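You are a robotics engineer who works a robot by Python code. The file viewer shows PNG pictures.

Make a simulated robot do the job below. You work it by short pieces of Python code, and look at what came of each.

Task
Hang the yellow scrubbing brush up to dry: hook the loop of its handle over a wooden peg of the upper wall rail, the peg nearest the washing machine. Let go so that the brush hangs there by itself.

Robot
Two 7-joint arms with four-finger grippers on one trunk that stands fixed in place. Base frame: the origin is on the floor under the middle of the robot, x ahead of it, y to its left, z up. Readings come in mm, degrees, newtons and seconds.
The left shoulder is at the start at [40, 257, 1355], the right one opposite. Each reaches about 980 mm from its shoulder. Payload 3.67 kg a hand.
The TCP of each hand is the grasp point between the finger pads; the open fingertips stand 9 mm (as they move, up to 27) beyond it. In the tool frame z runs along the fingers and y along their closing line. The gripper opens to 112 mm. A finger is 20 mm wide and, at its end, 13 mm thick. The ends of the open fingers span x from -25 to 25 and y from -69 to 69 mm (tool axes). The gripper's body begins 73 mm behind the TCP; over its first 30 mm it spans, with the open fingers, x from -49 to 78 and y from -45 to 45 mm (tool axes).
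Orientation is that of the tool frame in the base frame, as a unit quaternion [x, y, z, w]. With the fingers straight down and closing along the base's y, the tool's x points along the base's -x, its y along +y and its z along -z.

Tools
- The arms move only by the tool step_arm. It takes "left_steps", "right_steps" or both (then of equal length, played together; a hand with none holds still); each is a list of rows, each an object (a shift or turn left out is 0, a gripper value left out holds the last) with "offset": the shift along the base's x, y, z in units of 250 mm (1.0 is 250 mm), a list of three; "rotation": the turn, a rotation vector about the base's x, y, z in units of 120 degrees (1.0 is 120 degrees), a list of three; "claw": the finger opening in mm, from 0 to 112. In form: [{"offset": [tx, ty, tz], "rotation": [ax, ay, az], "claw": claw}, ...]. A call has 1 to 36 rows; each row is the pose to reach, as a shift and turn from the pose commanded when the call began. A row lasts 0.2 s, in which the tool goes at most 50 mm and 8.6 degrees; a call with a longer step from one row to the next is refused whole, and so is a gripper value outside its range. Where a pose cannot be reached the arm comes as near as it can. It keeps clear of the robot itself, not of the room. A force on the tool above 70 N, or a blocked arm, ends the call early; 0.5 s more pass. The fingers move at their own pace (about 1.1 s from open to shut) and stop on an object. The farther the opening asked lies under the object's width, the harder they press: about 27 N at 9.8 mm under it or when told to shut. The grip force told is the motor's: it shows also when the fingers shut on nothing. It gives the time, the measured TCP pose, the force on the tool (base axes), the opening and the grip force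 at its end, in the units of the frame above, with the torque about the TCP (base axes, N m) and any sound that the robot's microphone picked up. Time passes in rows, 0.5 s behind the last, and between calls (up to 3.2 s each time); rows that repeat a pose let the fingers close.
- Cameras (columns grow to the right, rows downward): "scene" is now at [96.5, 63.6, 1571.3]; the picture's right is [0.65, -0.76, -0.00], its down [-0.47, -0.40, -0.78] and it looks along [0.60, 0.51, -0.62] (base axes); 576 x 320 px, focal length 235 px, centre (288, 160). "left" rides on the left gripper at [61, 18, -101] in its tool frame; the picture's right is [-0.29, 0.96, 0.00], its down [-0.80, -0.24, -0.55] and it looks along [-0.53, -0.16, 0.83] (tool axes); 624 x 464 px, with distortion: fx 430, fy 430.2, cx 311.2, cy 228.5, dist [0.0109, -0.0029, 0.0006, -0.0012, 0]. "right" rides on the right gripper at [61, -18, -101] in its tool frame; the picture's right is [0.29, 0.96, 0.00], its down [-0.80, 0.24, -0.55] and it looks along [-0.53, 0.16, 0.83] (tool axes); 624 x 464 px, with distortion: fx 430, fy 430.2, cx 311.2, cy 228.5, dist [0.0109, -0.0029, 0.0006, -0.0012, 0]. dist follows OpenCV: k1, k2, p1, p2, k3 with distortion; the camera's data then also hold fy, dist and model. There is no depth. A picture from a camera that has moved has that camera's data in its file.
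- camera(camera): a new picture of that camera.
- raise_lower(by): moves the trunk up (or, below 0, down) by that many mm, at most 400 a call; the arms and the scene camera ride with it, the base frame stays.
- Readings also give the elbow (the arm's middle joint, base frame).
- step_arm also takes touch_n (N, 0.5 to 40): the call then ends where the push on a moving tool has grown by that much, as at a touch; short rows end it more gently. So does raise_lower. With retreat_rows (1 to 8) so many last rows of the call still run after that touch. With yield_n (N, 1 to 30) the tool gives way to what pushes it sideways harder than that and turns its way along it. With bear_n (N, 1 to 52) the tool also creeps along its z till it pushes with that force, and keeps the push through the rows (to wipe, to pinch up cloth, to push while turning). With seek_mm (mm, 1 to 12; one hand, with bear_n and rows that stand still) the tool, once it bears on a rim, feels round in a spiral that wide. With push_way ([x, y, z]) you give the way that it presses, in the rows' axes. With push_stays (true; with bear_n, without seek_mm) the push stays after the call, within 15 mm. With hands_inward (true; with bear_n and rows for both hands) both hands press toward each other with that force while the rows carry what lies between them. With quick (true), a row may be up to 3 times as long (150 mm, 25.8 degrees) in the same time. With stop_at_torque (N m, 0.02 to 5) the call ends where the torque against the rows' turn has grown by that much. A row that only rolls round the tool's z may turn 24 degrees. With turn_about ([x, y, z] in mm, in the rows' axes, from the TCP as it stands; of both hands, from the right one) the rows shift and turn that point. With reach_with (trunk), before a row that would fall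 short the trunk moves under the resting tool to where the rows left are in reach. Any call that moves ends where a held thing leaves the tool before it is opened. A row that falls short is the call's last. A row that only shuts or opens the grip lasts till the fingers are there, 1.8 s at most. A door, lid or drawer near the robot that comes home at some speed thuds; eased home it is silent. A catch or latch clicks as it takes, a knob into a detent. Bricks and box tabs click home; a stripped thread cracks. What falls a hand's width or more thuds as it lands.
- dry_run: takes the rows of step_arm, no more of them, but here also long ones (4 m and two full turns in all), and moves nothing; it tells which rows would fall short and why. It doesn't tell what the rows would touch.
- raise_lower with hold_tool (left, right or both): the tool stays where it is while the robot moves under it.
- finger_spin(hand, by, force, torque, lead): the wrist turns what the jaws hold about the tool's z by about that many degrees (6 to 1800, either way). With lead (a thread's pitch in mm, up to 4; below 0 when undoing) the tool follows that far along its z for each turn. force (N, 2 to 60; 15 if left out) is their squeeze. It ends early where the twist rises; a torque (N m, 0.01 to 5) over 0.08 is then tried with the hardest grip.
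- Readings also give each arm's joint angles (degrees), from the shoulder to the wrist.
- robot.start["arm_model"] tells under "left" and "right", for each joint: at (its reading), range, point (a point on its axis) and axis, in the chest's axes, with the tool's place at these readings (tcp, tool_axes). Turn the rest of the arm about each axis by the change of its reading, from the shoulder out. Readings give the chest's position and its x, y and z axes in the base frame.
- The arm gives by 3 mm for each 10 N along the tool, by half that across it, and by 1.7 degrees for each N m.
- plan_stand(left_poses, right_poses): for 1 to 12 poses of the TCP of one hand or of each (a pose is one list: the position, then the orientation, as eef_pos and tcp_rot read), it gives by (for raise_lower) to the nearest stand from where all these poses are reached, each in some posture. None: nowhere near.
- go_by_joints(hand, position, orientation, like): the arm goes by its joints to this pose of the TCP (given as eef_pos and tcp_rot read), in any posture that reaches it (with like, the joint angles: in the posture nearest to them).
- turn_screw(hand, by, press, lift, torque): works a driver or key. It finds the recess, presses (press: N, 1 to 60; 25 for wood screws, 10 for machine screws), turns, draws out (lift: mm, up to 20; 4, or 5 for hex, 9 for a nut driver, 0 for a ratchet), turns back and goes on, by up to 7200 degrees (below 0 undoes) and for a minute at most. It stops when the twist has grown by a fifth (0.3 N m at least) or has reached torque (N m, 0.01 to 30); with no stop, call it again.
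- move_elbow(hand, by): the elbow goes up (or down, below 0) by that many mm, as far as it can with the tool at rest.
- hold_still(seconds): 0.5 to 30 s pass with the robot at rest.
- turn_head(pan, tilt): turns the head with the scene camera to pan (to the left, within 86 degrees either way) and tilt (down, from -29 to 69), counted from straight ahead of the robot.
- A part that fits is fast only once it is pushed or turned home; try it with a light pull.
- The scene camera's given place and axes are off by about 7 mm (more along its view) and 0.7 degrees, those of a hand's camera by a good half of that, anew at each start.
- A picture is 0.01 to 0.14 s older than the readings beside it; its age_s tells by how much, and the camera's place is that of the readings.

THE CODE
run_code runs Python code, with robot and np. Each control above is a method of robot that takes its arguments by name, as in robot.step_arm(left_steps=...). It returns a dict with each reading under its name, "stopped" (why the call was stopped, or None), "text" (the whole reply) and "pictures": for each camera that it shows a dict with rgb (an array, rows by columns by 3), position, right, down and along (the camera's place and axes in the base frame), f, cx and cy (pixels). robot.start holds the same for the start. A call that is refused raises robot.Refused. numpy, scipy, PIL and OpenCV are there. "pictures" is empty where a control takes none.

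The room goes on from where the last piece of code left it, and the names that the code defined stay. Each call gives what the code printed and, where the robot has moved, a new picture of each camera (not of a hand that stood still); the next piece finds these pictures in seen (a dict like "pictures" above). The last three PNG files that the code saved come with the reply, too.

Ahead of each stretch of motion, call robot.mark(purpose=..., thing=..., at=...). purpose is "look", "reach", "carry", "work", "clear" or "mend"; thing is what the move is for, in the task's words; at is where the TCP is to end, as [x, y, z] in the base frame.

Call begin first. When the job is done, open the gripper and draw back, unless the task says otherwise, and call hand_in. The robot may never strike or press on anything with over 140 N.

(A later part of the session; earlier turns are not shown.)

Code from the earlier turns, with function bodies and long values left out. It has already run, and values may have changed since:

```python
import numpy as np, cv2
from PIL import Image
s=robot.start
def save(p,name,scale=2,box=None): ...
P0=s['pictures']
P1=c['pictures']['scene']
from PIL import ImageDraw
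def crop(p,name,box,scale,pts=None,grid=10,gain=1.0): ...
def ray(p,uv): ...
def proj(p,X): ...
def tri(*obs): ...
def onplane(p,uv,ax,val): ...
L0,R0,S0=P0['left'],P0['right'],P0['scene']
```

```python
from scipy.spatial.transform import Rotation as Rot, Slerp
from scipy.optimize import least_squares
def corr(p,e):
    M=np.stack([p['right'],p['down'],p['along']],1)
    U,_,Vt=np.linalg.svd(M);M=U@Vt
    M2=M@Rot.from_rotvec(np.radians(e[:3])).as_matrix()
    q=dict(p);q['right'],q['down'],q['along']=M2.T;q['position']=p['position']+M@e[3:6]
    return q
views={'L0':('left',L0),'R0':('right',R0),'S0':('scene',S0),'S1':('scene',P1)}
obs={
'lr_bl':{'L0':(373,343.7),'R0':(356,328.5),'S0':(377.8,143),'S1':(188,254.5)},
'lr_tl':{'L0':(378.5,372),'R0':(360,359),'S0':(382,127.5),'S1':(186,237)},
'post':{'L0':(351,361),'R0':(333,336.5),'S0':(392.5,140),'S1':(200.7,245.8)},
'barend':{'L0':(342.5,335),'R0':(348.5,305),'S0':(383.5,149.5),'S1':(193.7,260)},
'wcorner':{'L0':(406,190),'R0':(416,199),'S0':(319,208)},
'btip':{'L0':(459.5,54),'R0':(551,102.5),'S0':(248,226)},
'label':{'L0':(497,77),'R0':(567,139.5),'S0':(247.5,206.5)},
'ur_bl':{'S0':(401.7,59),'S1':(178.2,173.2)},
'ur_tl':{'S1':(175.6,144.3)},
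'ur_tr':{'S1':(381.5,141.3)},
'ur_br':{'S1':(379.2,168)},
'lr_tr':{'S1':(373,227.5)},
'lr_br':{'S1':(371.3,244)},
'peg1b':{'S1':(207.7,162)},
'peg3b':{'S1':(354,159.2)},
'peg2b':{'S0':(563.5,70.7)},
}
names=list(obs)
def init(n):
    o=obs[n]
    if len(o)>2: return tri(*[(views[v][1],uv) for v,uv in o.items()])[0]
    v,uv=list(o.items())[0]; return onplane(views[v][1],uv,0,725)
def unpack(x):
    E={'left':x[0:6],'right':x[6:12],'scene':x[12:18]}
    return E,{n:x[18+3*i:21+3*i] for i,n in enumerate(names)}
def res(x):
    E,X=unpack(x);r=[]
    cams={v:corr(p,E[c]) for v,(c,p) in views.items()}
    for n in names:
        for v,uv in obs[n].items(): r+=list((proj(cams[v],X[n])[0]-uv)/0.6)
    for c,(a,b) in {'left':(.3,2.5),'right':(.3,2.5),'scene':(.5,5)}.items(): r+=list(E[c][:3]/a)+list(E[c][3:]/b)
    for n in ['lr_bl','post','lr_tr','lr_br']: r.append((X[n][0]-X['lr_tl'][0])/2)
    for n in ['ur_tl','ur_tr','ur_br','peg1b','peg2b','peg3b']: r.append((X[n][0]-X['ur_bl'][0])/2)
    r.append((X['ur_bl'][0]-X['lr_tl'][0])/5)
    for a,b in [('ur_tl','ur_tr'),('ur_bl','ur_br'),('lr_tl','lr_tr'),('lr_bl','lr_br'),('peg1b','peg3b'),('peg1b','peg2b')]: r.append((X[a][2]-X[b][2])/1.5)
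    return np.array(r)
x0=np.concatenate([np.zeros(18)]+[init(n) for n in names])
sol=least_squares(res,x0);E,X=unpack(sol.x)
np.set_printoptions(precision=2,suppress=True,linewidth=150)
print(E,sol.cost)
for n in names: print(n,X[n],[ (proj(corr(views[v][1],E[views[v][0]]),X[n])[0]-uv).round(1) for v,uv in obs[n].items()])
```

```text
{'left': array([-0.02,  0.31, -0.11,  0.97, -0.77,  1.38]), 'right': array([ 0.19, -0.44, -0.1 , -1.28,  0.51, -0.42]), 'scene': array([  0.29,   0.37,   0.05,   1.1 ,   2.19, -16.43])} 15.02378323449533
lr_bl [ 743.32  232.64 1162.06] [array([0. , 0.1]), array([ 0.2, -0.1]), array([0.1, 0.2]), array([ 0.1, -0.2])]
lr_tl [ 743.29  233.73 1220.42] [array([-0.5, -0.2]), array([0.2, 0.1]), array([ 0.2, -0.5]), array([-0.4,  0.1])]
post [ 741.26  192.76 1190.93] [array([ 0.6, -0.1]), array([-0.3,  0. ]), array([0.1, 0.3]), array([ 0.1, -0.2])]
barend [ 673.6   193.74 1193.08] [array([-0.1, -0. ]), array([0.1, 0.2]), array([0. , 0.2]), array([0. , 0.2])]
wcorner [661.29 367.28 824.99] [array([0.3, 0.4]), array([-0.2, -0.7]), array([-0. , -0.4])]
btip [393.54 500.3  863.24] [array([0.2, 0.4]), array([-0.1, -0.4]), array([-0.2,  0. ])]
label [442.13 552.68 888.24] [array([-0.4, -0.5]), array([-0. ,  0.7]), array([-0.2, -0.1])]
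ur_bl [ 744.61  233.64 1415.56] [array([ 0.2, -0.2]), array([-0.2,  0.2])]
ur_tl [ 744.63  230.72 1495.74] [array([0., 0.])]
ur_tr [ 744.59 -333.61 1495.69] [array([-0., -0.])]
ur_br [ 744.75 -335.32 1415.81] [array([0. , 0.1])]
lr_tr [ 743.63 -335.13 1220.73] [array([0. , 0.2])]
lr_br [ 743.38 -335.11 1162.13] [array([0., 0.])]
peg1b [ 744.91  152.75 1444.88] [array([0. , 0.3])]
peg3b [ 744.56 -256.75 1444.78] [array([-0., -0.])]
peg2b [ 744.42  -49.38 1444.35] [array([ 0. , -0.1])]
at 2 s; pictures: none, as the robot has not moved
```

```python
Lc,Sc,Rc=corr(L0,E['left']),corr(S0,E['scene']),corr(R0,E['right'])
print('rear corner',tri((Lc,(555,14)),(Sc,(216,206))))
print('handle rear top',tri((Lc,(553,33)),(Sc,(222,200.5))))
print('handle front bend',tri((Lc,(490,52)),(Sc,(240,213)),(Rc,(585,114))))
print('handle front foot',tri((Lc,(476,52)),(Sc,(242.5,221)),(Rc,(567,107))))
for z in (825,850):
  print('bottle base',[onplane(Sc,uv,2,z) for uv in [(248,213.5),(260,208),(272,197),(238,206)]])
print('cap',[onplane(Sc,(249,142.5),1,y) for y in (570,590,610)])
print('washer back corner',onplane(Sc,(231,155),2,825))
for y in (750,800,850,900): print('cab',y,[onplane(Sc,uv,1,y) for uv in [(161.5,153),(106,10),(114,174)]])
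AM=s['arm_model']['left']
def fk(q,st,AM=AM):
    T=np.eye(4);pts=[]
    for i in range(7):
        a=np.array(AM['axis'][i]);a=a/np.linalg.norm(a);p=np.array(AM['point'][i])
        pts.append((T@np.r_[p,1])[:3])
        Rm=Rot.from_rotvec(a*np.radians(q[i]-AM['at'][i])).as_matrix()
        Ti=np.eye(4);Ti[:3,:3]=Rm;Ti[:3,3]=p-Rm@p
        T=T@Ti
    C=np.array(st['chest axes']).T;c=np.array(st['chest position'])
    tcp=C@(T@np.r_[AM['tcp'],1])[:3]+c
    Rm=C@T[:3,:3]@np.array(AM['tool_axes']).T
    return tcp,Rm,np.array([C@p+c for p in pts])
print(fk(s['left_joint angles'],s))
```

```text
rear corner (array([370.8, 654.7, 876.8]), [array([-0.1,  0.2]), array([-0.1,  0. ])])
handle rear top (array([394.5, 643.3, 896.1]), [array([-0.1,  0.3]), array([-0.1,  0.1])])
handle front bend (array([389.5, 534. , 914.3]), [array([-1. ,  0.5]), array([-1. , -0.2]), array([-1.4,  0.7])])
handle front foot (array([392.3, 524.8, 874.9]), [array([-0.2, -1.1]), array([ 0.1, -0.3]), array([-0.5,  0.3])])
bottle base [array([451.3, 568.3, 825. ]), array([502.5, 551.7, 825. ]), array([579.1, 555.8, 825. ]), array([451.1, 629.1, 825. ])]
bottle base [array([439.2, 551.2, 850. ]), array([488.8, 535.2, 850. ]), array([562.8, 539.1, 850. ]), array([439. , 610.1, 850. ])]
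cap [array([ 501. ,  570. , 1142.3]), array([ 517. ,  590. , 1125.3]), array([ 533.1,  610. , 1108.4])]
washer back corner [658.6 929.2 825. ]
cab 750 [array([ 289.1,  750. , 1132.4]), array([ 295.2,  750. , 1518.6]), array([ 151.6,  750. , 1136.2])]
cab 800 [array([ 303.7,  800. , 1100.3]), array([ 310.2,  800. , 1514.2]), array([ 156.3,  800. , 1104.3])]
cab 850 [array([ 318.3,  850. , 1068.2]), array([ 325.2,  850. , 1509.8]), array([ 161. ,  850. , 1072.5])]
cab 900 [array([ 332.8,  900. , 1036.1]), array([ 340.2,  900. , 1505.4]), array([ 165.7,  900. , 1040.6])]
(array([ 215.07,  273.95, 1573.11]), array([[-1.,  0.,  0.],
       [ 0.,  1., -0.],
       [-0., -0., -1.]]), array([[  40.14,  181.49, 1355.15],
       [  40.15,  256.99, 1355.15],
       [   6.74,  332.68, 1420.45],
       [ -51.95,  497.9 , 1596.11],
       [  31.96,  437.87, 1678.24],
       [ 214.83,  274.04, 1794.61],
       [ 214.84,  273.97, 1739.61]]))
at 2 s; pictures: none, as the robot has not moved
```

```python
def Rgrasp(a,yaw=0):
    a=np.radians(a);z=np.array([np.sin(a),0,-np.cos(a)]);x=np.array([0,-1.,0]);y=np.cross(z,x)
    return Rot.from_euler('z',yaw,degrees=True)*Rot.from_matrix(np.stack([x,y,z],1))
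cmd={'p':np.array([219.8,275.1,1572.1]),'R':Rot.from_quat([0,1,0,0]),'g':112.}
def rows_from(poses,base=None):
    b=base or cmd;rows=[]
    for p,R,g in poses:
        rows.append({'offset':[float(v) for v in (np.array(p)-b['p'])/250],'rotation':[float(v) for v in np.degrees((R*b['R'].inv()).as_rotvec())/120],'claw':float(g)})
    return rows
def path(p1,R1,g1=None,n=None,via=None,vmax=42,wmax=7.5,base=None):
    b=base or cmd;p0,R0_,g0=b['p'],b['R'],b['g'];g1=g0 if g1 is None else g1
    p1=np.array(p1,float)
    ctrl=[p0]+[np.array(v,float) for v in (via or [])]+[p1]
    def bez(t):
        c=list(ctrl)
        while len(c)>1:c=[(1-t)*c[i]+t*c[i+1] for i in range(len(c)-1)]
        return c[0]
    rv=(R1*R0_.inv()).as_rotvec()
    def ease(u,k=.25):
        v=1/(1-k)
        return v*u*u/(2*k) if u<k else (1-v*(1-u)**2/(2*k) if u>1-k else v*(u-k/2))
    for N in ([n] if n else range(2,60)):
        ts=[ease(i/N) for i in range(N+1)]
        ps=[bez(t) for t in ts]
        if n or (max(np.linalg.norm(np.diff(ps,axis=0),axis=1))<=vmax and max(np.diff(ts))*np.degrees(np.linalg.norm(rv))<=wmax):break
    return [(ps[i],Rot.from_rotvec(rv*ts[i])*R0_,g0+(g1-g0)*ts[i]) for i in range(1,N+1)]
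Rg=Rgrasp(30)
pg=np.array([393,575,915.])
pre=pg-Rg.apply([0,0,150])
pl=path(pre,Rg,70)
print(len(pl),pre)
print(robot.dry_run(left_steps=rows_from(pl))['text'])
Rh=Rot.from_euler('x',-90,degrees=True)*Rg
ph=np.array([700,155,1405.])
print(robot.plan_stand(left_poses=[list(pg)+list(Rg.as_quat()),list(ph)+list(Rh.as_quat())])['text'])
lo=np.array(AM['range'])[:,0];hi=np.array(AM['range'])[:,1]
def ik(p,R,q0,st,w=0.02):
    def f(q):
        t,M,_=fk(q,st)
        return np.r_[t-p,200*Rot.from_matrix(M@R.as_matrix().T).as_rotvec(),w*(q-q0)]
    so=least_squares(f,np.clip(q0,lo+.1,hi-.1),bounds=(lo,hi));return so.x,np.linalg.norm(so.fun[:6])
q=np.array(s['left_joint angles'])
for p,R,g in pl:
    q,e=ik(p,R,q,s);print(q.round(0),round(e,1),fk(q,s)[2][3].round(0))
q,e=ik(pg,Rg,q,s);print('grasp',q.round(0),round(e,1),fk(q,s)[2][3].round(0))
for p,R,g in path(ph,Rh,base={'p':pg,'R':Rg,'g':20},via=[(330,500,1200),(500,200,1400)])[::3]:
    q,e=ik(p,R,q,s);print(q.round(0),round(e,1),fk(q,s)[2][3].round(0))
```

```text
20 [ 318.   575.  1044.9]
every row is in reach
by: 0.0
[  27.  134.   30.  113.  -21.  115. -138.] 0.0 [ -50.  500. 1595.]
[  28.  132.   28.  115.  -22.  114. -136.] 0.0 [ -52.  507. 1586.]
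[  31.  130.   25.  118.  -24.  112. -134.] 0.0 [ -55.  519. 1571.]
[  35.  126.   20.  121.  -28.  110. -130.] 0.0 [ -58.  535. 1549.]
[  42.  121.   12.  126.  -32.  108. -125.] 0.0 [ -62.  553. 1517.]
[  52.  120.   -1.  131.  -37.  105. -123.] 0.0 [ -79.  562. 1488.]
[  61.  124.  -15.  135.  -41.  100. -123.] 0.0 [-111.  553. 1474.]
[  66.  129.  -26.  138.  -44.   94. -124.] 0.0 [-140.  539. 1466.]
[  69.  134.  -36.  141.  -49.   87. -124.] 0.0 [-163.  525. 1462.]
[  70.  137.  -44.  142.  -53.   80. -123.] 0.0 [-179.  512. 1461.]
[  69.  140.  -52.  143.  -58.   73. -121.] 0.0 [-189.  503. 1464.]
[  68.  141.  -60.  144.  -63.   65. -119.] 0.0 [-191.  498. 1468.]
[  66.  141.  -67.  143.  -68.   58. -116.] 0.0 [-188.  499. 1472.]
[  64.  140.  -73.  141.  -73.   50. -112.] 0.0 [-180.  506. 1475.]
[  62.  138.  -79.  139.  -79.   43. -106.] 0.0 [-168.  516. 1475.]
[  60.  135.  -84.  136.  -84.   37. -101.] 0.0 [-154.  528. 1472.]
[ 59. 133. -88. 134. -88.  32. -95.] 0.0 [-142.  538. 1467.]
[ 58. 131. -90. 132. -91.  29. -91.] 0.0 [-134.  545. 1462.]
[ 58. 129. -91. 130. -93.  27. -88.] 0.0 [-128.  549. 1459.]
[ 58. 129. -92. 130. -94.  27. -87.] 0.0 [-126.  551. 1458.]
grasp [  62.  104. -104.  113. -119.   20.  -63.] 0.0 [ -14.  605. 1375.]
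[  61.  105. -104.  113. -118.   20.  -64.] 0.0 [ -16.  605. 1377.]
[  63.  111. -100.  118. -100.   23.  -78.] 0.0 [ -45.  597. 1393.]
[ 71. 119. -96. 125. -79.  35. -91.] 0.0 [ -96.  579. 1399.]
[ 78. 121. -87. 130. -64.  47. -85.] 0.0 [-109.  575. 1390.]
[ 82. 114. -79. 131. -55.  51. -72.] 0.0 [ -70.  592. 1376.]
[ 85. 100. -75. 127. -50.  47. -59.] 0.0 [   8.  608. 1367.]
[ 86.  85. -74. 119. -48.  39. -51.] 0.0 [ 101.  605. 1360.]
[ 83.  71. -72. 108. -41.  31. -53.] 0.0 [ 185.  579. 1348.]
[ 78.  61. -67.  98. -34.  29. -59.] 0.0 [ 234.  551. 1327.]
[ 76.  58. -65.  94. -32.  29. -62.] 0.0 [ 249.  539. 1317.]
at 2 s; pictures: scene
```

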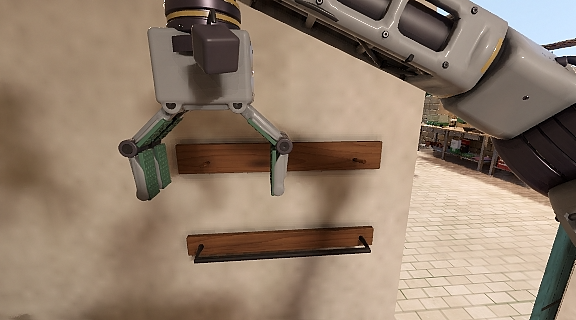

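```python
log=[]
def go(pl,**kw):
    r=robot.step_arm(left_steps=rows_from(pl),**kw)
    if r['stopped'] is None:
        cmd['p'],cmd['R'],cmd['g']=np.array(pl[-1][0],float),pl[-1][1],pl[-1][2]
    log.append(r)
    print({k:r[k] for k in r if k.startswith('left') or k in('stopped','t','chest position')})
    print('err',np.array(r['left_eef_pos'])-cmd['p'],np.degrees((Rot.from_quat(r['left_tcp_rot'])*cmd['R'].inv()).as_rotvec()))
    return r
pl=path(pre,Rg,70,via=[(370,430,1360)])
d=robot.dry_run(left_steps=rows_from(pl))['text'];print(len(pl),d)
if 'every row' in d:
    robot.mark(purpose="reach",thing="yellow scrubbing brush",at=[393,575,915])
    r=go(pl);print(r['text'])
    L1=robot.camera(camera='left')['pictures']['left']
    crop(L1,'a.png',(0,0,624,464),2,grid=50)
```

```text
21 every row is in reach
{'stopped': None, 't': 6.9, 'left_eef_pos': [316.3, 573.0, 1046.0], 'left_tcp_rot': [0.684, -0.683, 0.183, -0.181], 'left_wrist_force': [-0.2, 0.1, -0.3], 'left_ft_torque': [-0.01, -0.02, -0.02], 'left_finger_gap': 69.8, 'left_finger_force': 0.0, 'left_joint angles': [51.6, 130.2, -88.1, 131.2, -90.9, 23.1, -87.5], 'left_elbow': [-117.3, 545.8, 1481.3], "left joints allow a turn about the tool's z of": [80.0, -260.0], 'chest position': [3.2, 4.1, 1353.2]}
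err [-1.7 -2.   1.1] [-0.18  0.18  0.04]
t: 6.9
left_eef_pos: [316.3, 573.0, 1046.0]
left_tcp_rot: [0.684, -0.683, 0.183, -0.181]
left_wrist_force: [-0.2, 0.1, -0.3]
left_ft_torque: [-0.01, -0.02, -0.02]
left_finger_gap: 69.8
left_finger_force: 0.0
left_joint angles: [51.6, 130.2, -88.1, 131.2, -90.9, 23.1, -87.5]
left_elbow: [-117.3, 545.8, 1481.3]
right_eef_pos: [348.2, 47.8, 1529.3]
right_tcp_rot: [0.002, 1.0, 0.0, -0.001]
right_wrist_force: [-0.7, -0.1, 1.4]
right_ft_torque: [0.01, 0.01, -0.02]
right_finger_gap: 112.2
right_finger_force: 0.1
right_joint angles: [128.7, 14.5, -73.8, 88.2, -50.0, 112.6, -92.3]
right_elbow: [305.5, -313.9, 1577.0]
left joints allow a turn about the tool's z of: [80.0, -260.0]
trunk travel left (down, up): [-475.0, 39.0]
chest position: [3.2, 4.1, 1353.2]
chest axes: [[1.0, 0.0, -0.0025], [0.0, 1.0, -0.0022], [0.0025, 0.0022, 1.0]]
head pan, tilt: [-5.0, 14.9]
at 7 s; pictures: scene, left, a.png
```

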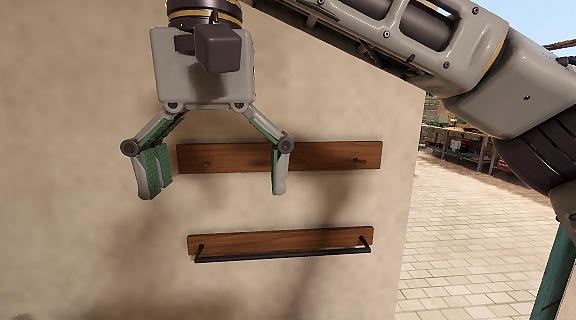

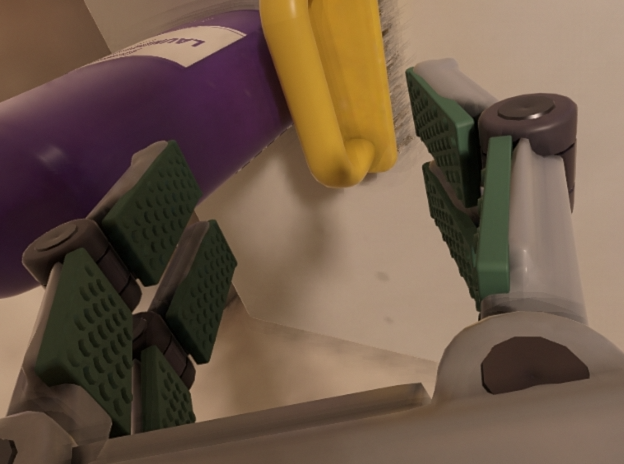

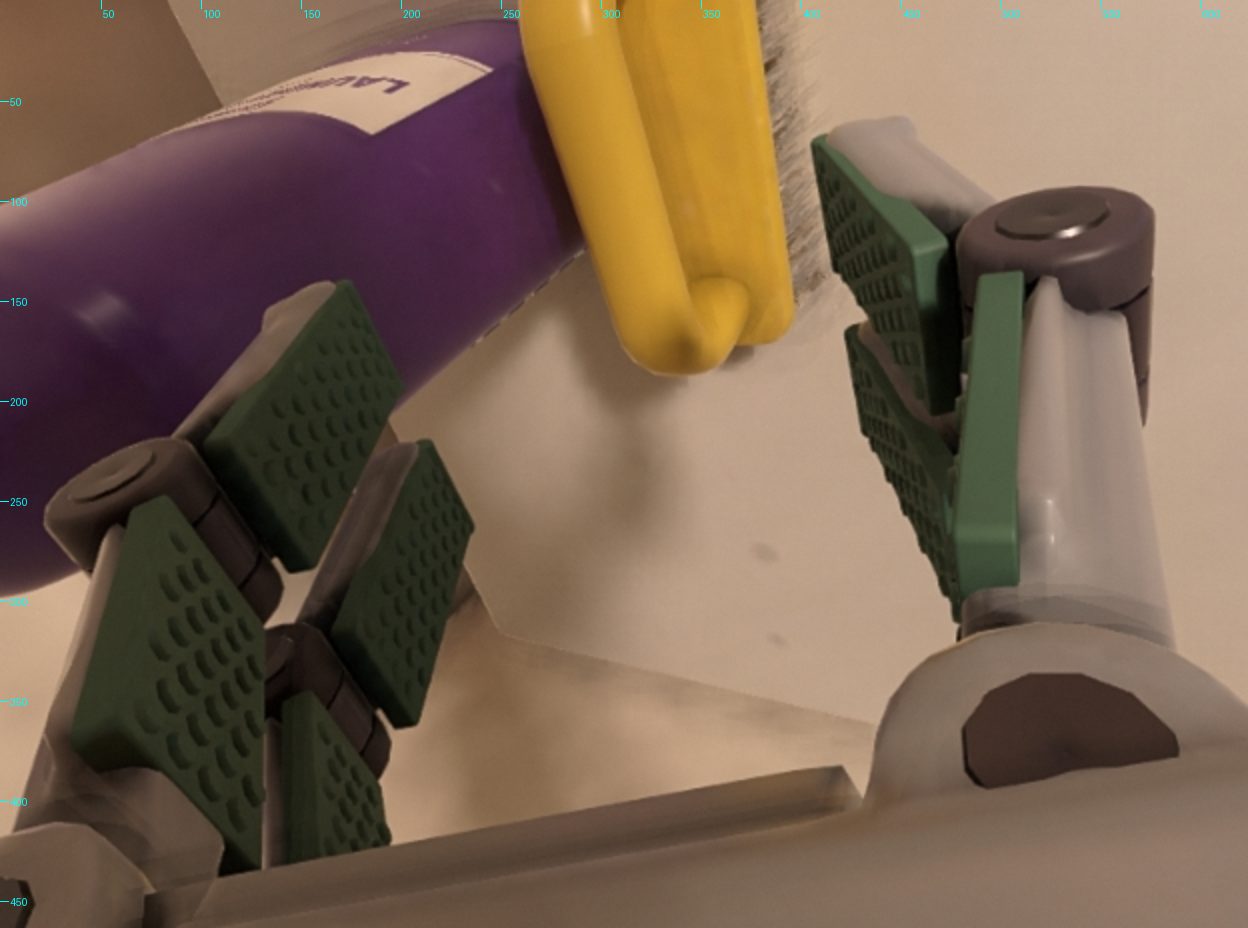

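```python
crop(L1,'a.png',(160,0,430,200),5,grid=10,gain=1.4)
crop(L1,'b.png',(220,250,440,380),5,grid=10,gain=1.4)
crop(S0,'c.png',(180,140,280,235),10,gain=1.4)
```

```text
at 7 s; pictures: a.png, b.png, c.png
```

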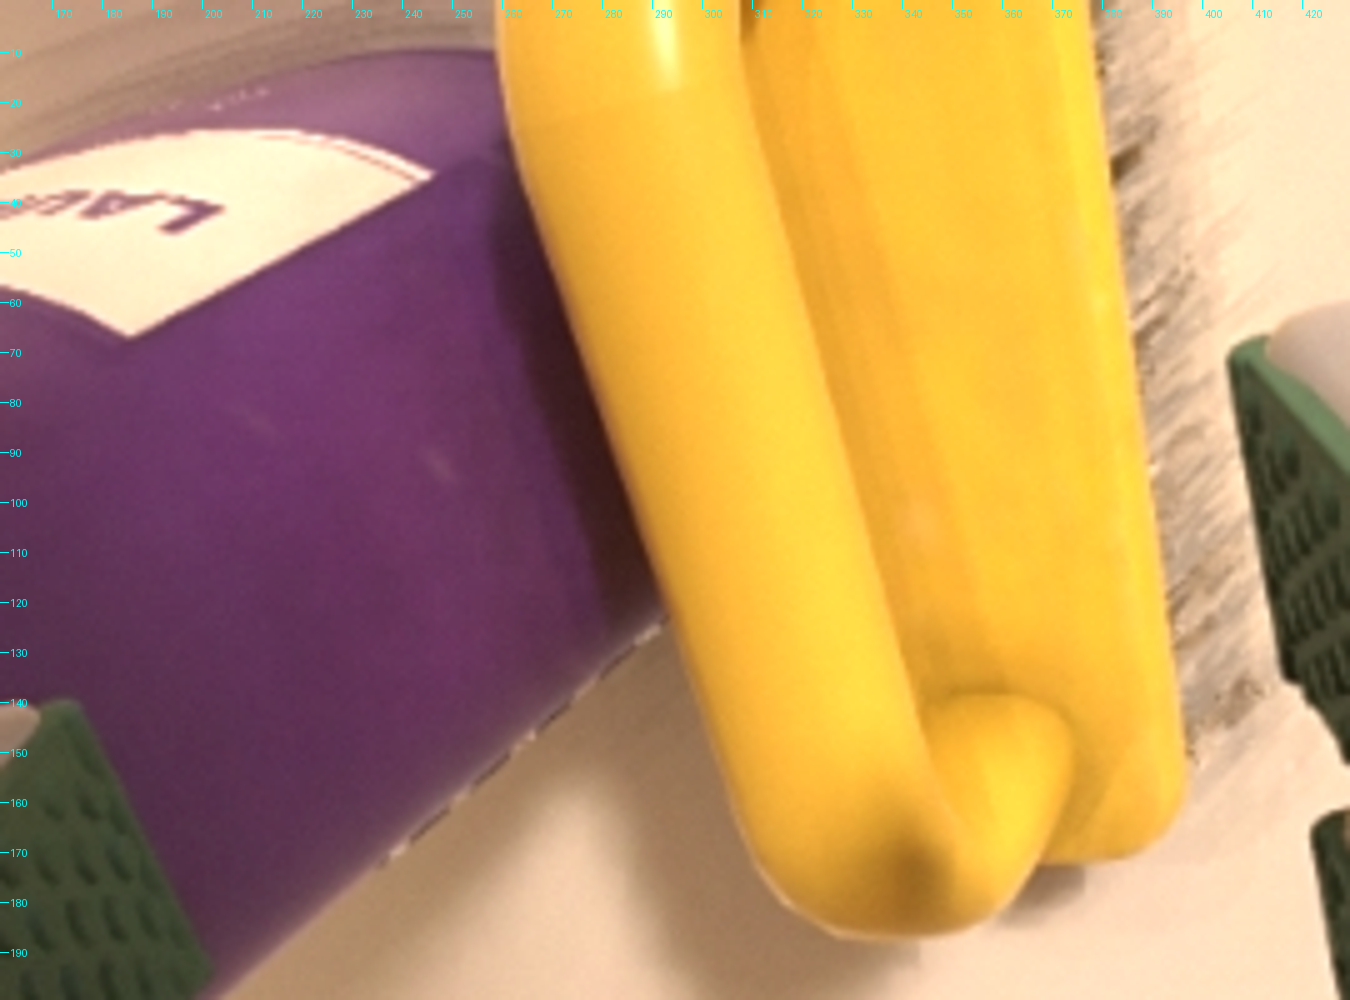

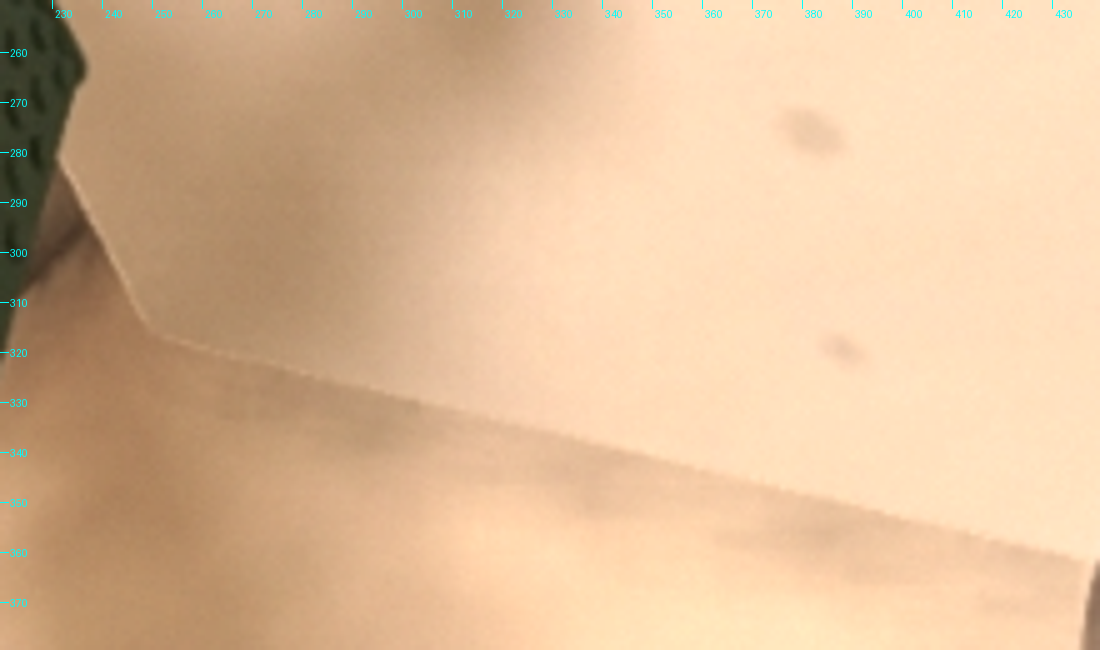

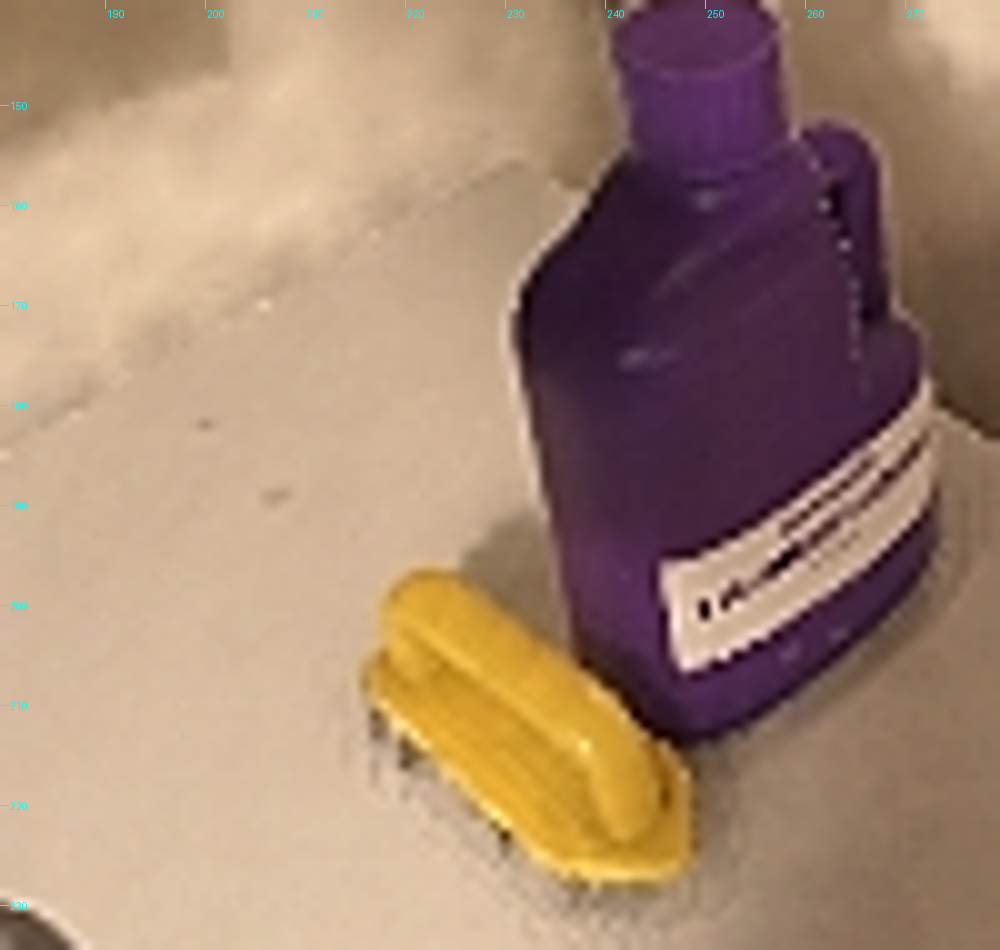

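```python
views['L1']=('left',L1)
obs['label']['L1']=(246.5,34.5)
obs['label2']={'L1':(185.5,67),'R0':(583.7,152.4),'S0':(245.6,195.8)}
obs['spot1']={'L1':(382,275.7),'S0':(207.2,189)}
obs['spot2']={'L1':(388,319.3),'S0':(200,181.8)}
obs['wback']={'L1':(249.5,316),'S0':(231,155.3)}
Xp=X
def BA(extra=None):
    global names,E,X
    names=list(obs)
    def ini(n):
        if n in X: return X[n]
        o=obs[n]
        if len(o)>1: return tri(*[(views[v][1],uv) for v,uv in o.items()])[0]
        return init(n)
    def rs(x):
        r=list(res(x));E_,X_=unpack(x)
        for n in ['spot1','spot2','wback']: r.append((X_[n][2]-X_['wcorner'][2])/2)
        if extra: r+=list(extra(E_,X_))
        return np.array(r)
    x0=np.concatenate([E['left'],E['right'],E['scene']]+[ini(n) for n in names])
    sol=least_squares(rs,x0);E,X=unpack(sol.x)
    print(E,sol.cost)
    for n in names: print(n,X[n],[ (v,(proj(corr(views[v][1],E[views[v][0]]),X[n])[0]-uv).round(1)) for v,uv in obs[n].items()])
BA()
C=lambda v:corr(views[v][1],E[views[v][0]])
```

```text
{'left': array([-0.06,  0.21, -0.15, -0.22, -0.  ,  1.67]), 'right': array([ 0.24, -0.35, -0.09, -1.81,  0.73, -1.26]), 'scene': array([  0.51,   0.51,   0.07,  -0.64,   3.36, -17.74])} 17.23610096877368
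lr_bl [ 737.62  230.67 1167.73] [('L0', array([0. , 0.1])), ('R0', array([ 0.1, -0. ])), ('S0', array([0.1, 0.2])), ('S1', array([ 0., -0.]))]
lr_tl [ 737.6   231.77 1225.45] [('L0', array([-0.5, -0.2])), ('R0', array([0.2, 0.1])), ('S0', array([ 0.1, -0.5])), ('S1', array([-0.5,  0.2]))]
post [ 735.57  191.2  1196.31] [('L0', array([ 0.5, -0. ])), ('R0', array([-0.4,  0.1])), ('S0', array([0.1, 0.3])), ('S1', array([ 0. , -0.1]))]
barend [ 668.85  192.24 1198.18] [('L0', array([-0.1, -0.1])), ('R0', array([0.1, 0.2])), ('S0', array([0.1, 0.1])), ('S1', array([-0. ,  0.2]))]
wcorner [652.41 362.01 841.32] [('L0', array([0.1, 0.6])), ('R0', array([ 0.1, -0.7])), ('S0', array([-0. , -0.6]))]
btip [390.58 494.25 875.  ] [('L0', array([0.3, 0.4])), ('R0', array([-0.1, -0.5])), ('S0', array([-0.1,  0. ]))]
label [438.62 546.36 898.36] [('L0', array([-0.3, -0.7])), ('R0', array([-0.2,  0.5])), ('S0', array([-0.2,  0. ])), ('L1', array([-0.1,  0.1]))]
ur_bl [ 738.62  231.48 1419.02] [('S0', array([ 0.2, -0.1])), ('S1', array([-0.1,  0.1]))]
ur_tl [ 738.63  228.87 1498.22] [('S1', array([0., 0.]))]
ur_tr [ 738.61 -331.2  1498.19] [('S1', array([-0., -0.]))]
ur_br [ 738.69 -332.73 1419.15] [('S1', array([0. , 0.1]))]
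lr_tr [ 737.87 -332.43 1225.69] [('S1', array([0. , 0.1]))]
lr_br [ 737.61 -332.32 1167.73] [('S1', array([0., 0.]))]
peg1b [ 738.92  151.57 1447.8 ] [('S1', array([0. , 0.3]))]
peg3b [ 738.57 -254.73 1447.7 ] [('S1', array([-0., -0.]))]
peg2b [ 738.43  -49.82 1447.27] [('S0', array([ 0. , -0.1]))]
label2 [438.01 546.3  955.75] [('L1', array([ 0., -0.])), ('R0', array([0.1, 0.2])), ('S0', array([-0. ,  0.2]))]
spot1 [422.79 796.58 841.36] [('L1', array([0., 0.])), ('S0', array([0.1, 0. ]))]
spot2 [429.32 861.27 841.38] [('L1', array([ 0., -0.])), ('S0', array([ 0.1, -0.1]))]
wback [652.39 913.89 841.95] [('L1', array([ 0.2, -0.1])), ('S0', array([ 0.3, -0.5]))]
at 7 s; pictures: none, as the robot has not moved
```

```python
sil=[('L1',(265,37),1),('L1',(280,80),1),('L1',(293,120),1),('L1',(302.5,148),1),('L1',(312,37),-1),('L1',(325,78),-1),('L1',(336,118),-1),('L1',(343,142),-1),
('L0',(503,41.7),-1),('L0',(520,36.8),-1),('L0',(540,30.3),-1),('L0',(497,61),1),
('R0',(597,110.2),-1),('R0',(622,117.8),-1),('R0',(590,125.3),1),('R0',(618,133),1),
('S0',(227,198.5),1),('S0',(238,207),1),('S0',(223,203.7),-1),('S0',(234,212),-1)]
def cyl(x,sil=sil):
    c=np.array([x[0],575,x[1]]);a=np.array([x[2],1,x[3]]);a/=np.linalg.norm(a);r=[]
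    for v,uv,sg in sil:
        o,d=ray(C(v),uv);n=np.cross(a,d);n/=np.linalg.norm(n)
        n*=np.sign(n[0])
        rad=np.hypot(x[4]*n[0],x[5]*n[2])
        r.append(((o-c)@n-sg*rad)*(3 if v=='L1' else 1 if v!='S0' else .5))
    return np.array(r+[(x[4]-x[5])*.3])
so=least_squares(cyl,[390,915,0,0,12,12]);print(so.x,so.fun)
for z in (875,880,885):
    print(z,'plate near edge',[onplane(C('L1'),uv,2,z) for uv in [(378,2),(387,75),(396,150)]],[onplane(C('L0'),uv,2,z) for uv in [(485,27.5),(520,19),(550,12.3)]])
    print('   far edge',[onplane(C('R0'),uv,2,z) for uv in [(567,126),(590,131),(618,137.5)]],onplane(C('L0'),(480,67),2,z))
    print('   rear',onplane(C('L1'),(375,172),2,z),'tip',onplane(C('L0'),(459.5,54),2,z))
    print('   rear post',onplane(C('L1'),(358,138),2,z),onplane(C('L0'),(542,27),2,z),'front post',onplane(C('L0'),(470.3,52),2,z),onplane(C('R0'),(560.5,108),2,z))
# bottle's side
print([onplane(C('L1'),uv,1,590) for uv in [(290,124),(240,168),(203,198)]])
print([onplane(C('S0'),uv,1,610) for uv in [(237,204),(231,172)]])
```

```text
[386.29 929.14  -0.04   0.03  12.08  10.61] [-0.24 -0.74  0.25  0.34  0.84 -0.93 -0.14 -0.28  0.43  1.44  1.55  2.46 -1.79 -1.01 -0.72 -0.85  0.69 -0.27  1.    0.7   0.44]
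875 plate near edge [array([359.8, 549. , 875. ]), array([362.6, 589.8, 875. ]), array([366.3, 641. , 875. ])] [array([359.1, 539.4, 875. ]), array([362.5, 596.4, 875. ]), array([366.3, 644.3, 875. ])]
   far edge [array([420.2, 547.2, 875. ]), array([416.5, 592.8, 875. ]), array([412.5, 649.6, 875. ])] [422.2 526.5 875. ]
   rear [385.8 658.2 875. ] tip [389.7 493.8 875. ]
   rear post [392.7 630.7 875. ] [385.8 631.7 875. ] front post [391.7 512.2 875. ] [395.  516.5 875. ]
880 plate near edge [array([357.5, 548.3, 880. ]), array([360.3, 588.3, 880. ]), array([363.9, 638.4, 880. ])] [array([357.9, 537.8, 880. ]), array([361.3, 594.5, 880. ]), array([365. , 642.1, 880. ])]
   far edge [array([419.4, 543.8, 880. ]), array([415.6, 589.1, 880. ]), array([411.7, 645.5, 880. ])] [420.5 525.1 880. ]
   rear [383.  655.2 880. ] tip [388.3 492.6 880. ]
   rear post [389.9 628.3 880. ] [384.4 629.5 880. ] front post [390.3 510.8 880. ] [394.3 513.3 880. ]
885 plate near edge [array([355.3, 547.6, 885. ]), array([358. , 586.7, 885. ]), array([361.6, 635.8, 885. ])] [array([356.6, 536.3, 885. ]), array([360. , 592.6, 885. ]), array([363.7, 639.9, 885. ])]
   far edge [array([418.5, 540.4, 885. ]), array([414.8, 585.4, 885. ]), array([410.8, 641.4, 885. ])] [418.9 523.6 885. ]
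   rear [380.3 652.3 885. ] tip [386.8 491.3 885. ]
   rear post [387.  625.9 885. ] [383.  627.4 885. ] front post [388.8 509.4 885. ] [393.6 510.1 885. ]
[array([396.6, 590. , 938.3]), array([395.9, 590. , 987.3]), array([ 397.3,  590. , 1014. ])]
[array([437.3, 610. , 867.1]), array([ 437.9,  610. , 1034.5])]
at 7 s; pictures: none, as the robot has not moved
```

```python
def toolcam(e=None):
    al=np.array([-0.53,-0.16,0.83]);
    r=log[0];Rm=Rot.from_quat(r['left_tcp_rot']).inv();p=dict(L1)
    p['position']=Rm.apply(L1['position']-np.array(r['left_eef_pos']))
    for k in('right','down','along'):p[k]=Rm.apply(L1[k])
    return corr(p,E['left'] if e is None else e)
T=toolcam();print(T['position'],T['right'],T['down'],T['along'])
print('tips gap70',onplane(T,(405.5,70),1,35),onplane(T,(174,140),1,-35),onplane(T,(214,220),1,-35),onplane(T,(236,263),1,-35),onplane(T,(103,222),1,-35))
print('tips gap112',onplane(T,(503,58),1,56),onplane(T,(93,181),1,-56),onplane(T,(129,236),1,-56))
print('bottle base',[onplane(C('L1'),uv,2,843) for uv in [(200,17),(220,12),(240,9),(258,9)]],[onplane(C('R0'),uv,2,843) for uv in [(530,158),(540,145),(552,133),(560,129),(575,133),(590,139)]])
print('peg3 tip',onplane(C('S1'),(363.5,161.3),1,X['peg3b'][1]),'peg1 tip',onplane(C('S1'),(203.7,164.2),1,X['peg1b'][1]),onplane(C('S0'),(573,72.5),1,X['peg2b'][1]))
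```

```text
[  60.98   19.07 -100.53] [-0.28  0.96 -0.  ] [-0.8  -0.24 -0.55] [-0.53 -0.16  0.83]
tips gap70 [27.3 35.  16. ] [ 24.6 -35.   23.6] [ -5.5 -35.   23.6] [-25.3 -35.   24. ] [ 27.3 -35.  -26.5]
tips gap112 [26.4 56.   5.8] [ 24.3 -56.    8.8] [  4.4 -56.    8.9]
bottle base [array([524.5, 534.6, 843. ]), array([502.6, 535.1, 843. ]), array([482.6, 536.8, 843. ]), array([466.5, 539.9, 843. ])] [array([503.1, 538.7, 843. ]), array([473.7, 542.1, 843. ]), array([445.9, 550.2, 843. ]), array([434.7, 560. , 843. ]), array([433.4, 592. , 843. ]), array([435.6, 626.7, 843. ])]
peg3 tip [ 673.9 -254.7 1458.5] peg1 tip [ 697.8  151.6 1453.9] [ 666.   -49.8 1461.2]
at 7 s; pictures: none, as the robot has not moved
```

```python
Rg2=Rgrasp(30)*Rot.from_euler('y',10,degrees=True)
print(Rg2.as_matrix())
hc=np.array([387.5,595,927.])
pg=hc-Rg2.apply([0,0,15]);near=pg-Rg2.apply([0,0,35])
print(pg,near)
robot.mark(purpose="reach",thing="yellow scrubbing brush",at=[float(v) for v in pg])
r=go(path(near,Rg2,42,vmax=30))
L2=robot.camera(camera='left')['pictures']['left'];views['L2']=('left',L2)
ax=[hc+np.array([0,t,0]) for t in range(-60,50,10)]
crop(L2,'a.png',(0,0,624,464),2,grid=50,pts=proj(C('L2'),ax+[X['label'],X['label2'],X['spot1'],X['spot2']]),gain=1.3)
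```

```text
[[-0.09 -0.87  0.49]
 [-0.98  0.   -0.17]
 [ 0.15 -0.5  -0.85]]
[380.11 597.6  939.79] [362.88 603.68 969.64]
{'stopped': None, 't': 8.3, 'left_eef_pos': [360.4, 604.9, 970.4], 'left_tcp_rot': [-0.665, 0.696, -0.241, 0.123], 'left_wrist_force': [-0.4, 0.7, 0.0], 'left_ft_torque': [-0.01, -0.02, -0.02], 'left_finger_gap': 42.0, 'left_finger_force': 0.0, 'left_joint angles': [61.4, 114.6, -99.5, 111.7, -64.6, 25.7, -117.8], 'left_elbow': [-65.3, 586.5, 1405.9], "left joints allow a turn about the tool's z of": [60.0, -360.0], 'chest position': [3.7, 4.6, 1353.2]}
err [-2.48  1.22  0.76] [0.07 0.06 0.09]
at 8 s; pictures: scene, left, a.png
```

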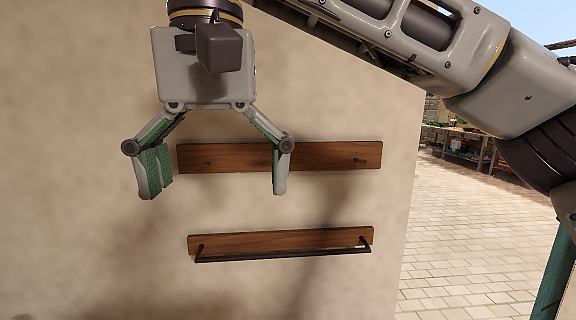

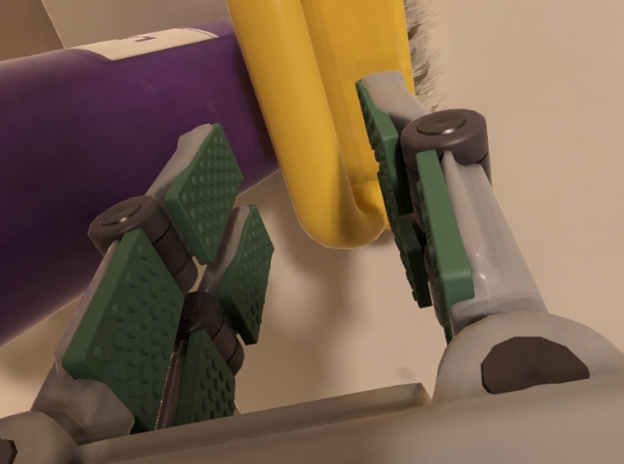

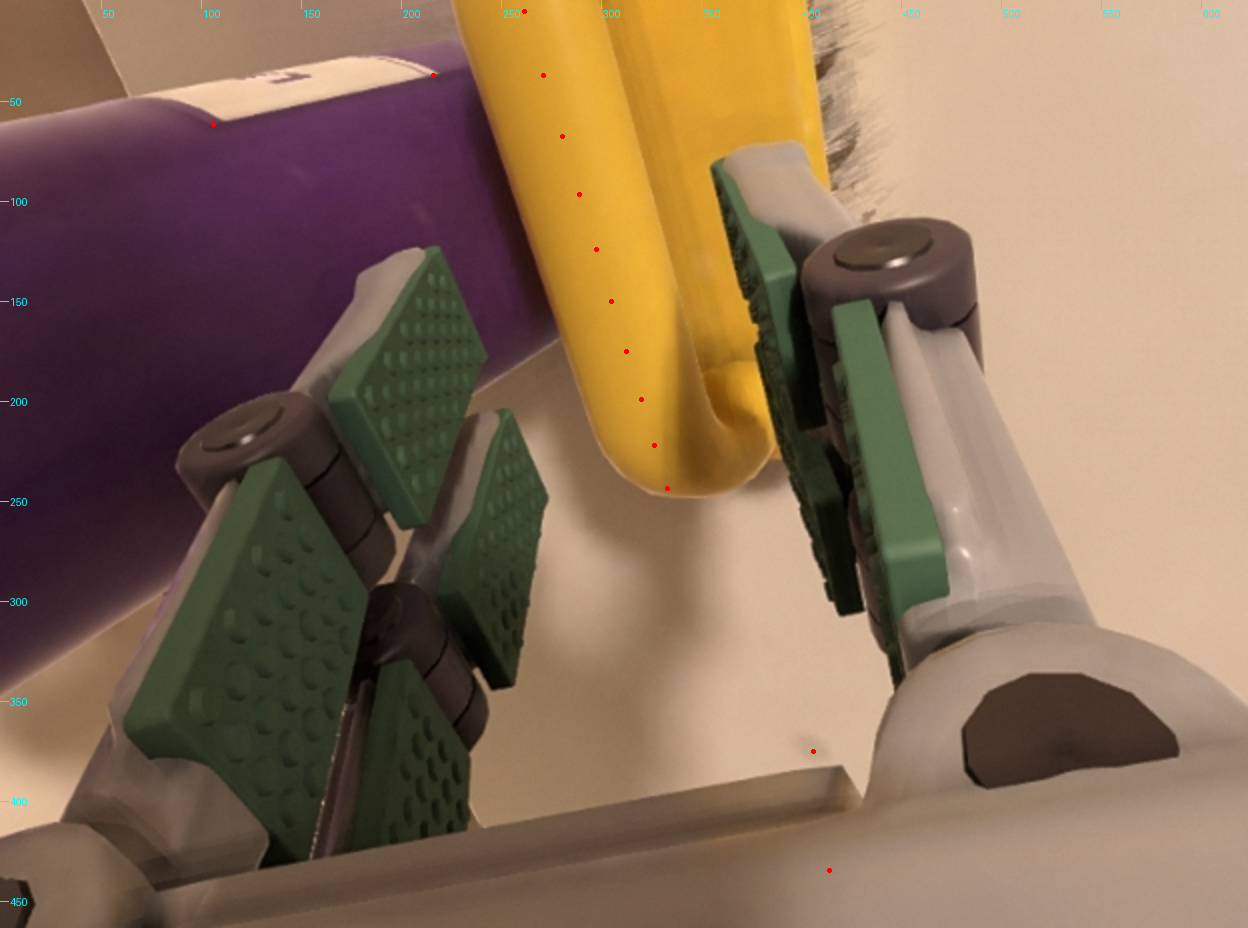

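```python
c=robot.camera(camera='left');print(c['text']);L2=c['pictures']['left'];views['L2']=('left',L2);print(L2['position'])
crop(L2,'a.png',(90,0,440,260),4,grid=10,gain=1.4,pts=proj(C('L2'),ax+[X['label'],X['label2'],X['spot1']]))
```

```text
taken
[ 290.5  560.  1054.9]
at 8 s; pictures: a.png
```

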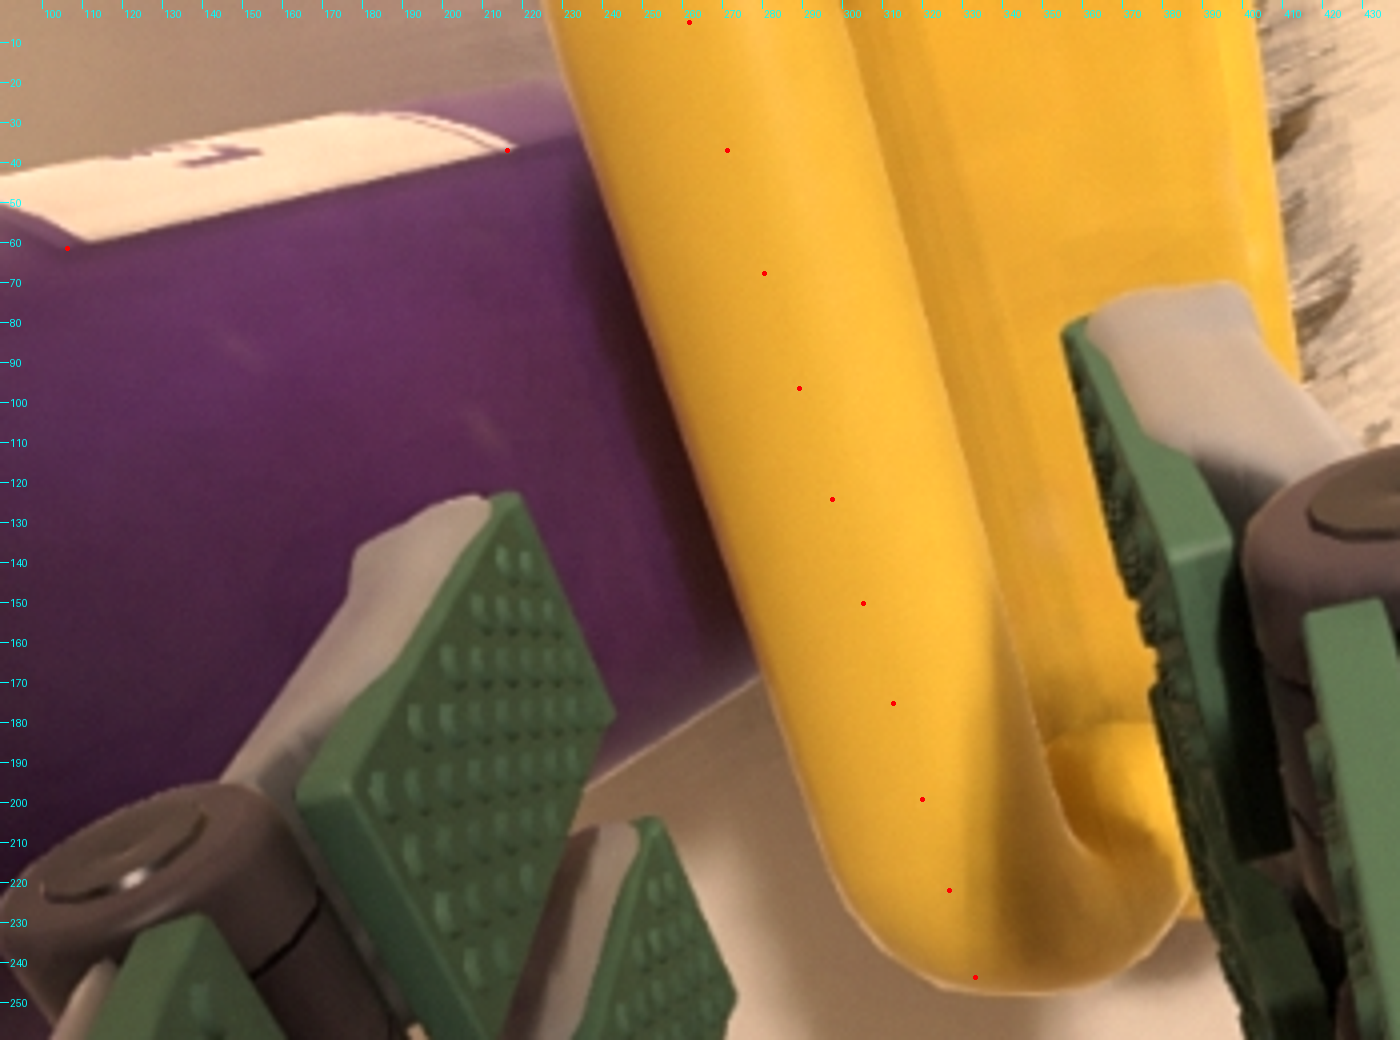

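```python
print(seen['left']['position'],seen['left']['age_s'],L2['age_s'])
obs['label']['L2']=(219,36.3);obs['label2']['L2']=(111.5,60);obs['spot1']['L2']=(402,371)
BA()
sil2=[x for x in sil if x[0]!='L0' or x[2]==-1]+[('L2',(229,10),1),('L2',(246,62),1),('L2',(264,120),1),('L2',(279,168),1),('L2',(302,10),-1),('L2',(316,62),-1),('L2',(332,120),-1),('L2',(344,162),-1)]
def cyl(x,sil=sil2):
    c=np.array([x[0],575,x[1]]);a=np.array([x[2],1,x[3]]);a/=np.linalg.norm(a);r=[]
    for v,uv,sg in sil:
        o,d=ray(C(v),uv);n=np.cross(a,d);n/=np.linalg.norm(n)
        n*=np.sign(n[0])
        rad=np.hypot(x[4]*n[0],x[5]*n[2])
        r.append(((o-c)@n-sg*rad)*(3 if v in('L1','L2') else 1 if v!='S0' else .5))
    return np.array(r+[(x[4]-x[5])*.3,x[2]*20])
so=least_squares(cyl,[390,925,0,0,12,12]);print(so.x,so.fun)
T=toolcam()
print('tips gap42',onplane(T,(354.5,82),1,21),onplane(T,(218,123),1,-21),onplane(T,(243,178),1,-21),onplane(T,(254,204),1,-21))
for z in (875,880,885):
    print(z,'plate near edge',[onplane(C('L1'),uv,2,z) for uv in [(378,2),(387,75),(396,150)]],[onplane(C('L2'),uv,2,z) for uv in [(403,2),(414,90)]])
    print('   rear post',onplane(C('L1'),(358,138),2,z),onplane(C('L2'),(371,180),2,z))
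```

```text
[ 290.5  560.  1054.9] 0.096 0.096
{'left': array([ 0.23,  0.14, -0.07,  0.45,  4.63, -1.47]), 'right': array([ 0.22, -0.39, -0.06, -1.83,  1.7 , -1.86]), 'scene': array([  0.56,   0.5 ,   0.11,   0.11,   2.69, -18.36])} 38.014892972202794
lr_bl [ 738.08  230.23 1169.19] [('L0', array([0., 0.])), ('R0', array([ 0.1, -0. ])), ('S0', array([0.1, 0.2])), ('S1', array([ 0.1, -0.1]))]
lr_tl [ 737.94  231.27 1227.08] [('L0', array([-0.6, -0.3])), ('R0', array([0.2, 0.2])), ('S0', array([ 0.1, -0.5])), ('S1', array([-0.4,  0.1]))]
post [ 735.86  190.72 1197.92] [('L0', array([ 0.6, -0.1])), ('R0', array([-0.4,  0.1])), ('S0', array([0.1, 0.3])), ('S1', array([ 0.1, -0.2]))]
barend [ 669.26  191.81 1199.78] [('L0', array([-0.1, -0.2])), ('R0', array([0.1, 0.3])), ('S0', array([0.1, 0.1])), ('S1', array([0. , 0.1]))]
wcorner [655.82 363.53 836.67] [('L0', array([0.4, 0.7])), ('R0', array([-0.1, -0.9])), ('S0', array([-0.1, -0.2]))]
btip [392.1  496.94 871.47] [('L0', array([0.4, 0.7])), ('R0', array([ 0. , -0.6])), ('S0', array([-0.3,  0.4]))]
label [439.87 547.87 896.83] [('L0', array([-0.8, -0.4])), ('R0', array([-0.1,  0.3])), ('S0', array([-0.2,  0.3])), ('L1', array([ 0.7, -0.2])), ('L2', array([-0.6,  0.3]))]
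ur_bl [ 738.83  230.93 1420.44] [('S0', array([ 0.1, -0.1])), ('S1', array([-0.1,  0.1]))]
ur_tl [ 738.87  228.48 1499.65] [('S1', array([0. , 0.1]))]
ur_tr [ 738.79 -332.09 1499.51] [('S1', array([-0. , -0.1]))]
ur_br [ 738.84 -333.51 1420.46] [('S1', array([0., 0.]))]
lr_tr [ 738.03 -332.95 1227.17] [('S1', array([0., 0.]))]
lr_br [ 737.82 -332.81 1169.09] [('S1', array([-0. , -0.1]))]
peg1b [ 739.2   151.13 1449.06] [('S1', array([0. , 0.4]))]
peg3b [ 738.77 -255.52 1448.94] [('S1', array([-0. , -0.1]))]
peg2b [ 738.59  -50.4  1448.4 ] [('S0', array([ 0. , -0.2]))]
label2 [440.12 547.93 954.65] [('L1', array([ 1. , -0.9])), ('R0', array([-0. ,  0.5])), ('S0', array([0.1, 0.3])), ('L2', array([-0.6,  0.5]))]
spot1 [428.21 804.85 835.72] [('L1', array([-1.8, -1.1])), ('S0', array([ 0.3, -0.2])), ('L2', array([1.3, 0.8]))]
spot2 [432.74 871.2  836.71] [('L1', array([-0. , -0.1])), ('S0', array([-0.3, -0.3]))]
wback [660.6  923.1  837.65] [('L1', array([ 0.3, -0.2])), ('S0', array([ 0.4, -0.8]))]
[387.85 926.59  -0.03   0.04  12.13  11.78] [ 1.77  0.5   0.75  0.26  2.74  0.26  0.41 -0.18  0.37  1.23  1.16 -1.48 -0.97 -0.44 -0.9   1.01  0.33  1.52  1.49 -1.67 -1.54 -0.39  0.51 -1.19
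 -0.8  -0.74 -1.16  0.1  -0.68]
tips gap42 [ 34.5  21.  -18. ] [ 23.3 -21.   22. ] [  3.1 -21.   23.4] [ -7.3 -21.   23.3]
875 plate near edge [array([358.8, 550.6, 875. ]), array([361.8, 592. , 875. ]), array([365.7, 643.9, 875. ])] [array([359.8, 558.5, 875. ]), array([362.1, 592.7, 875. ])]
   rear post [392.5 633.4 875. ] [393.  631.9 875. ]
880 plate near edge [array([356.6, 549.9, 880. ]), array([359.5, 590.5, 880. ]), array([363.4, 641.3, 880. ])] [array([357.8, 558.7, 880. ]), array([360.1, 591.9, 880. ])]
   rear post [389.7 631.  880. ] [390.1 630.  880. ]
885 plate near edge [array([354.4, 549.2, 885. ]), array([357.3, 589. , 885. ]), array([361. , 638.8, 885. ])] [array([355.9, 558.8, 885. ]), array([358.1, 591.1, 885. ])]
   rear post [386.8 628.7 885. ] [387.3 628.2 885. ]
at 8 s; pictures: none, as the robot has not moved
```

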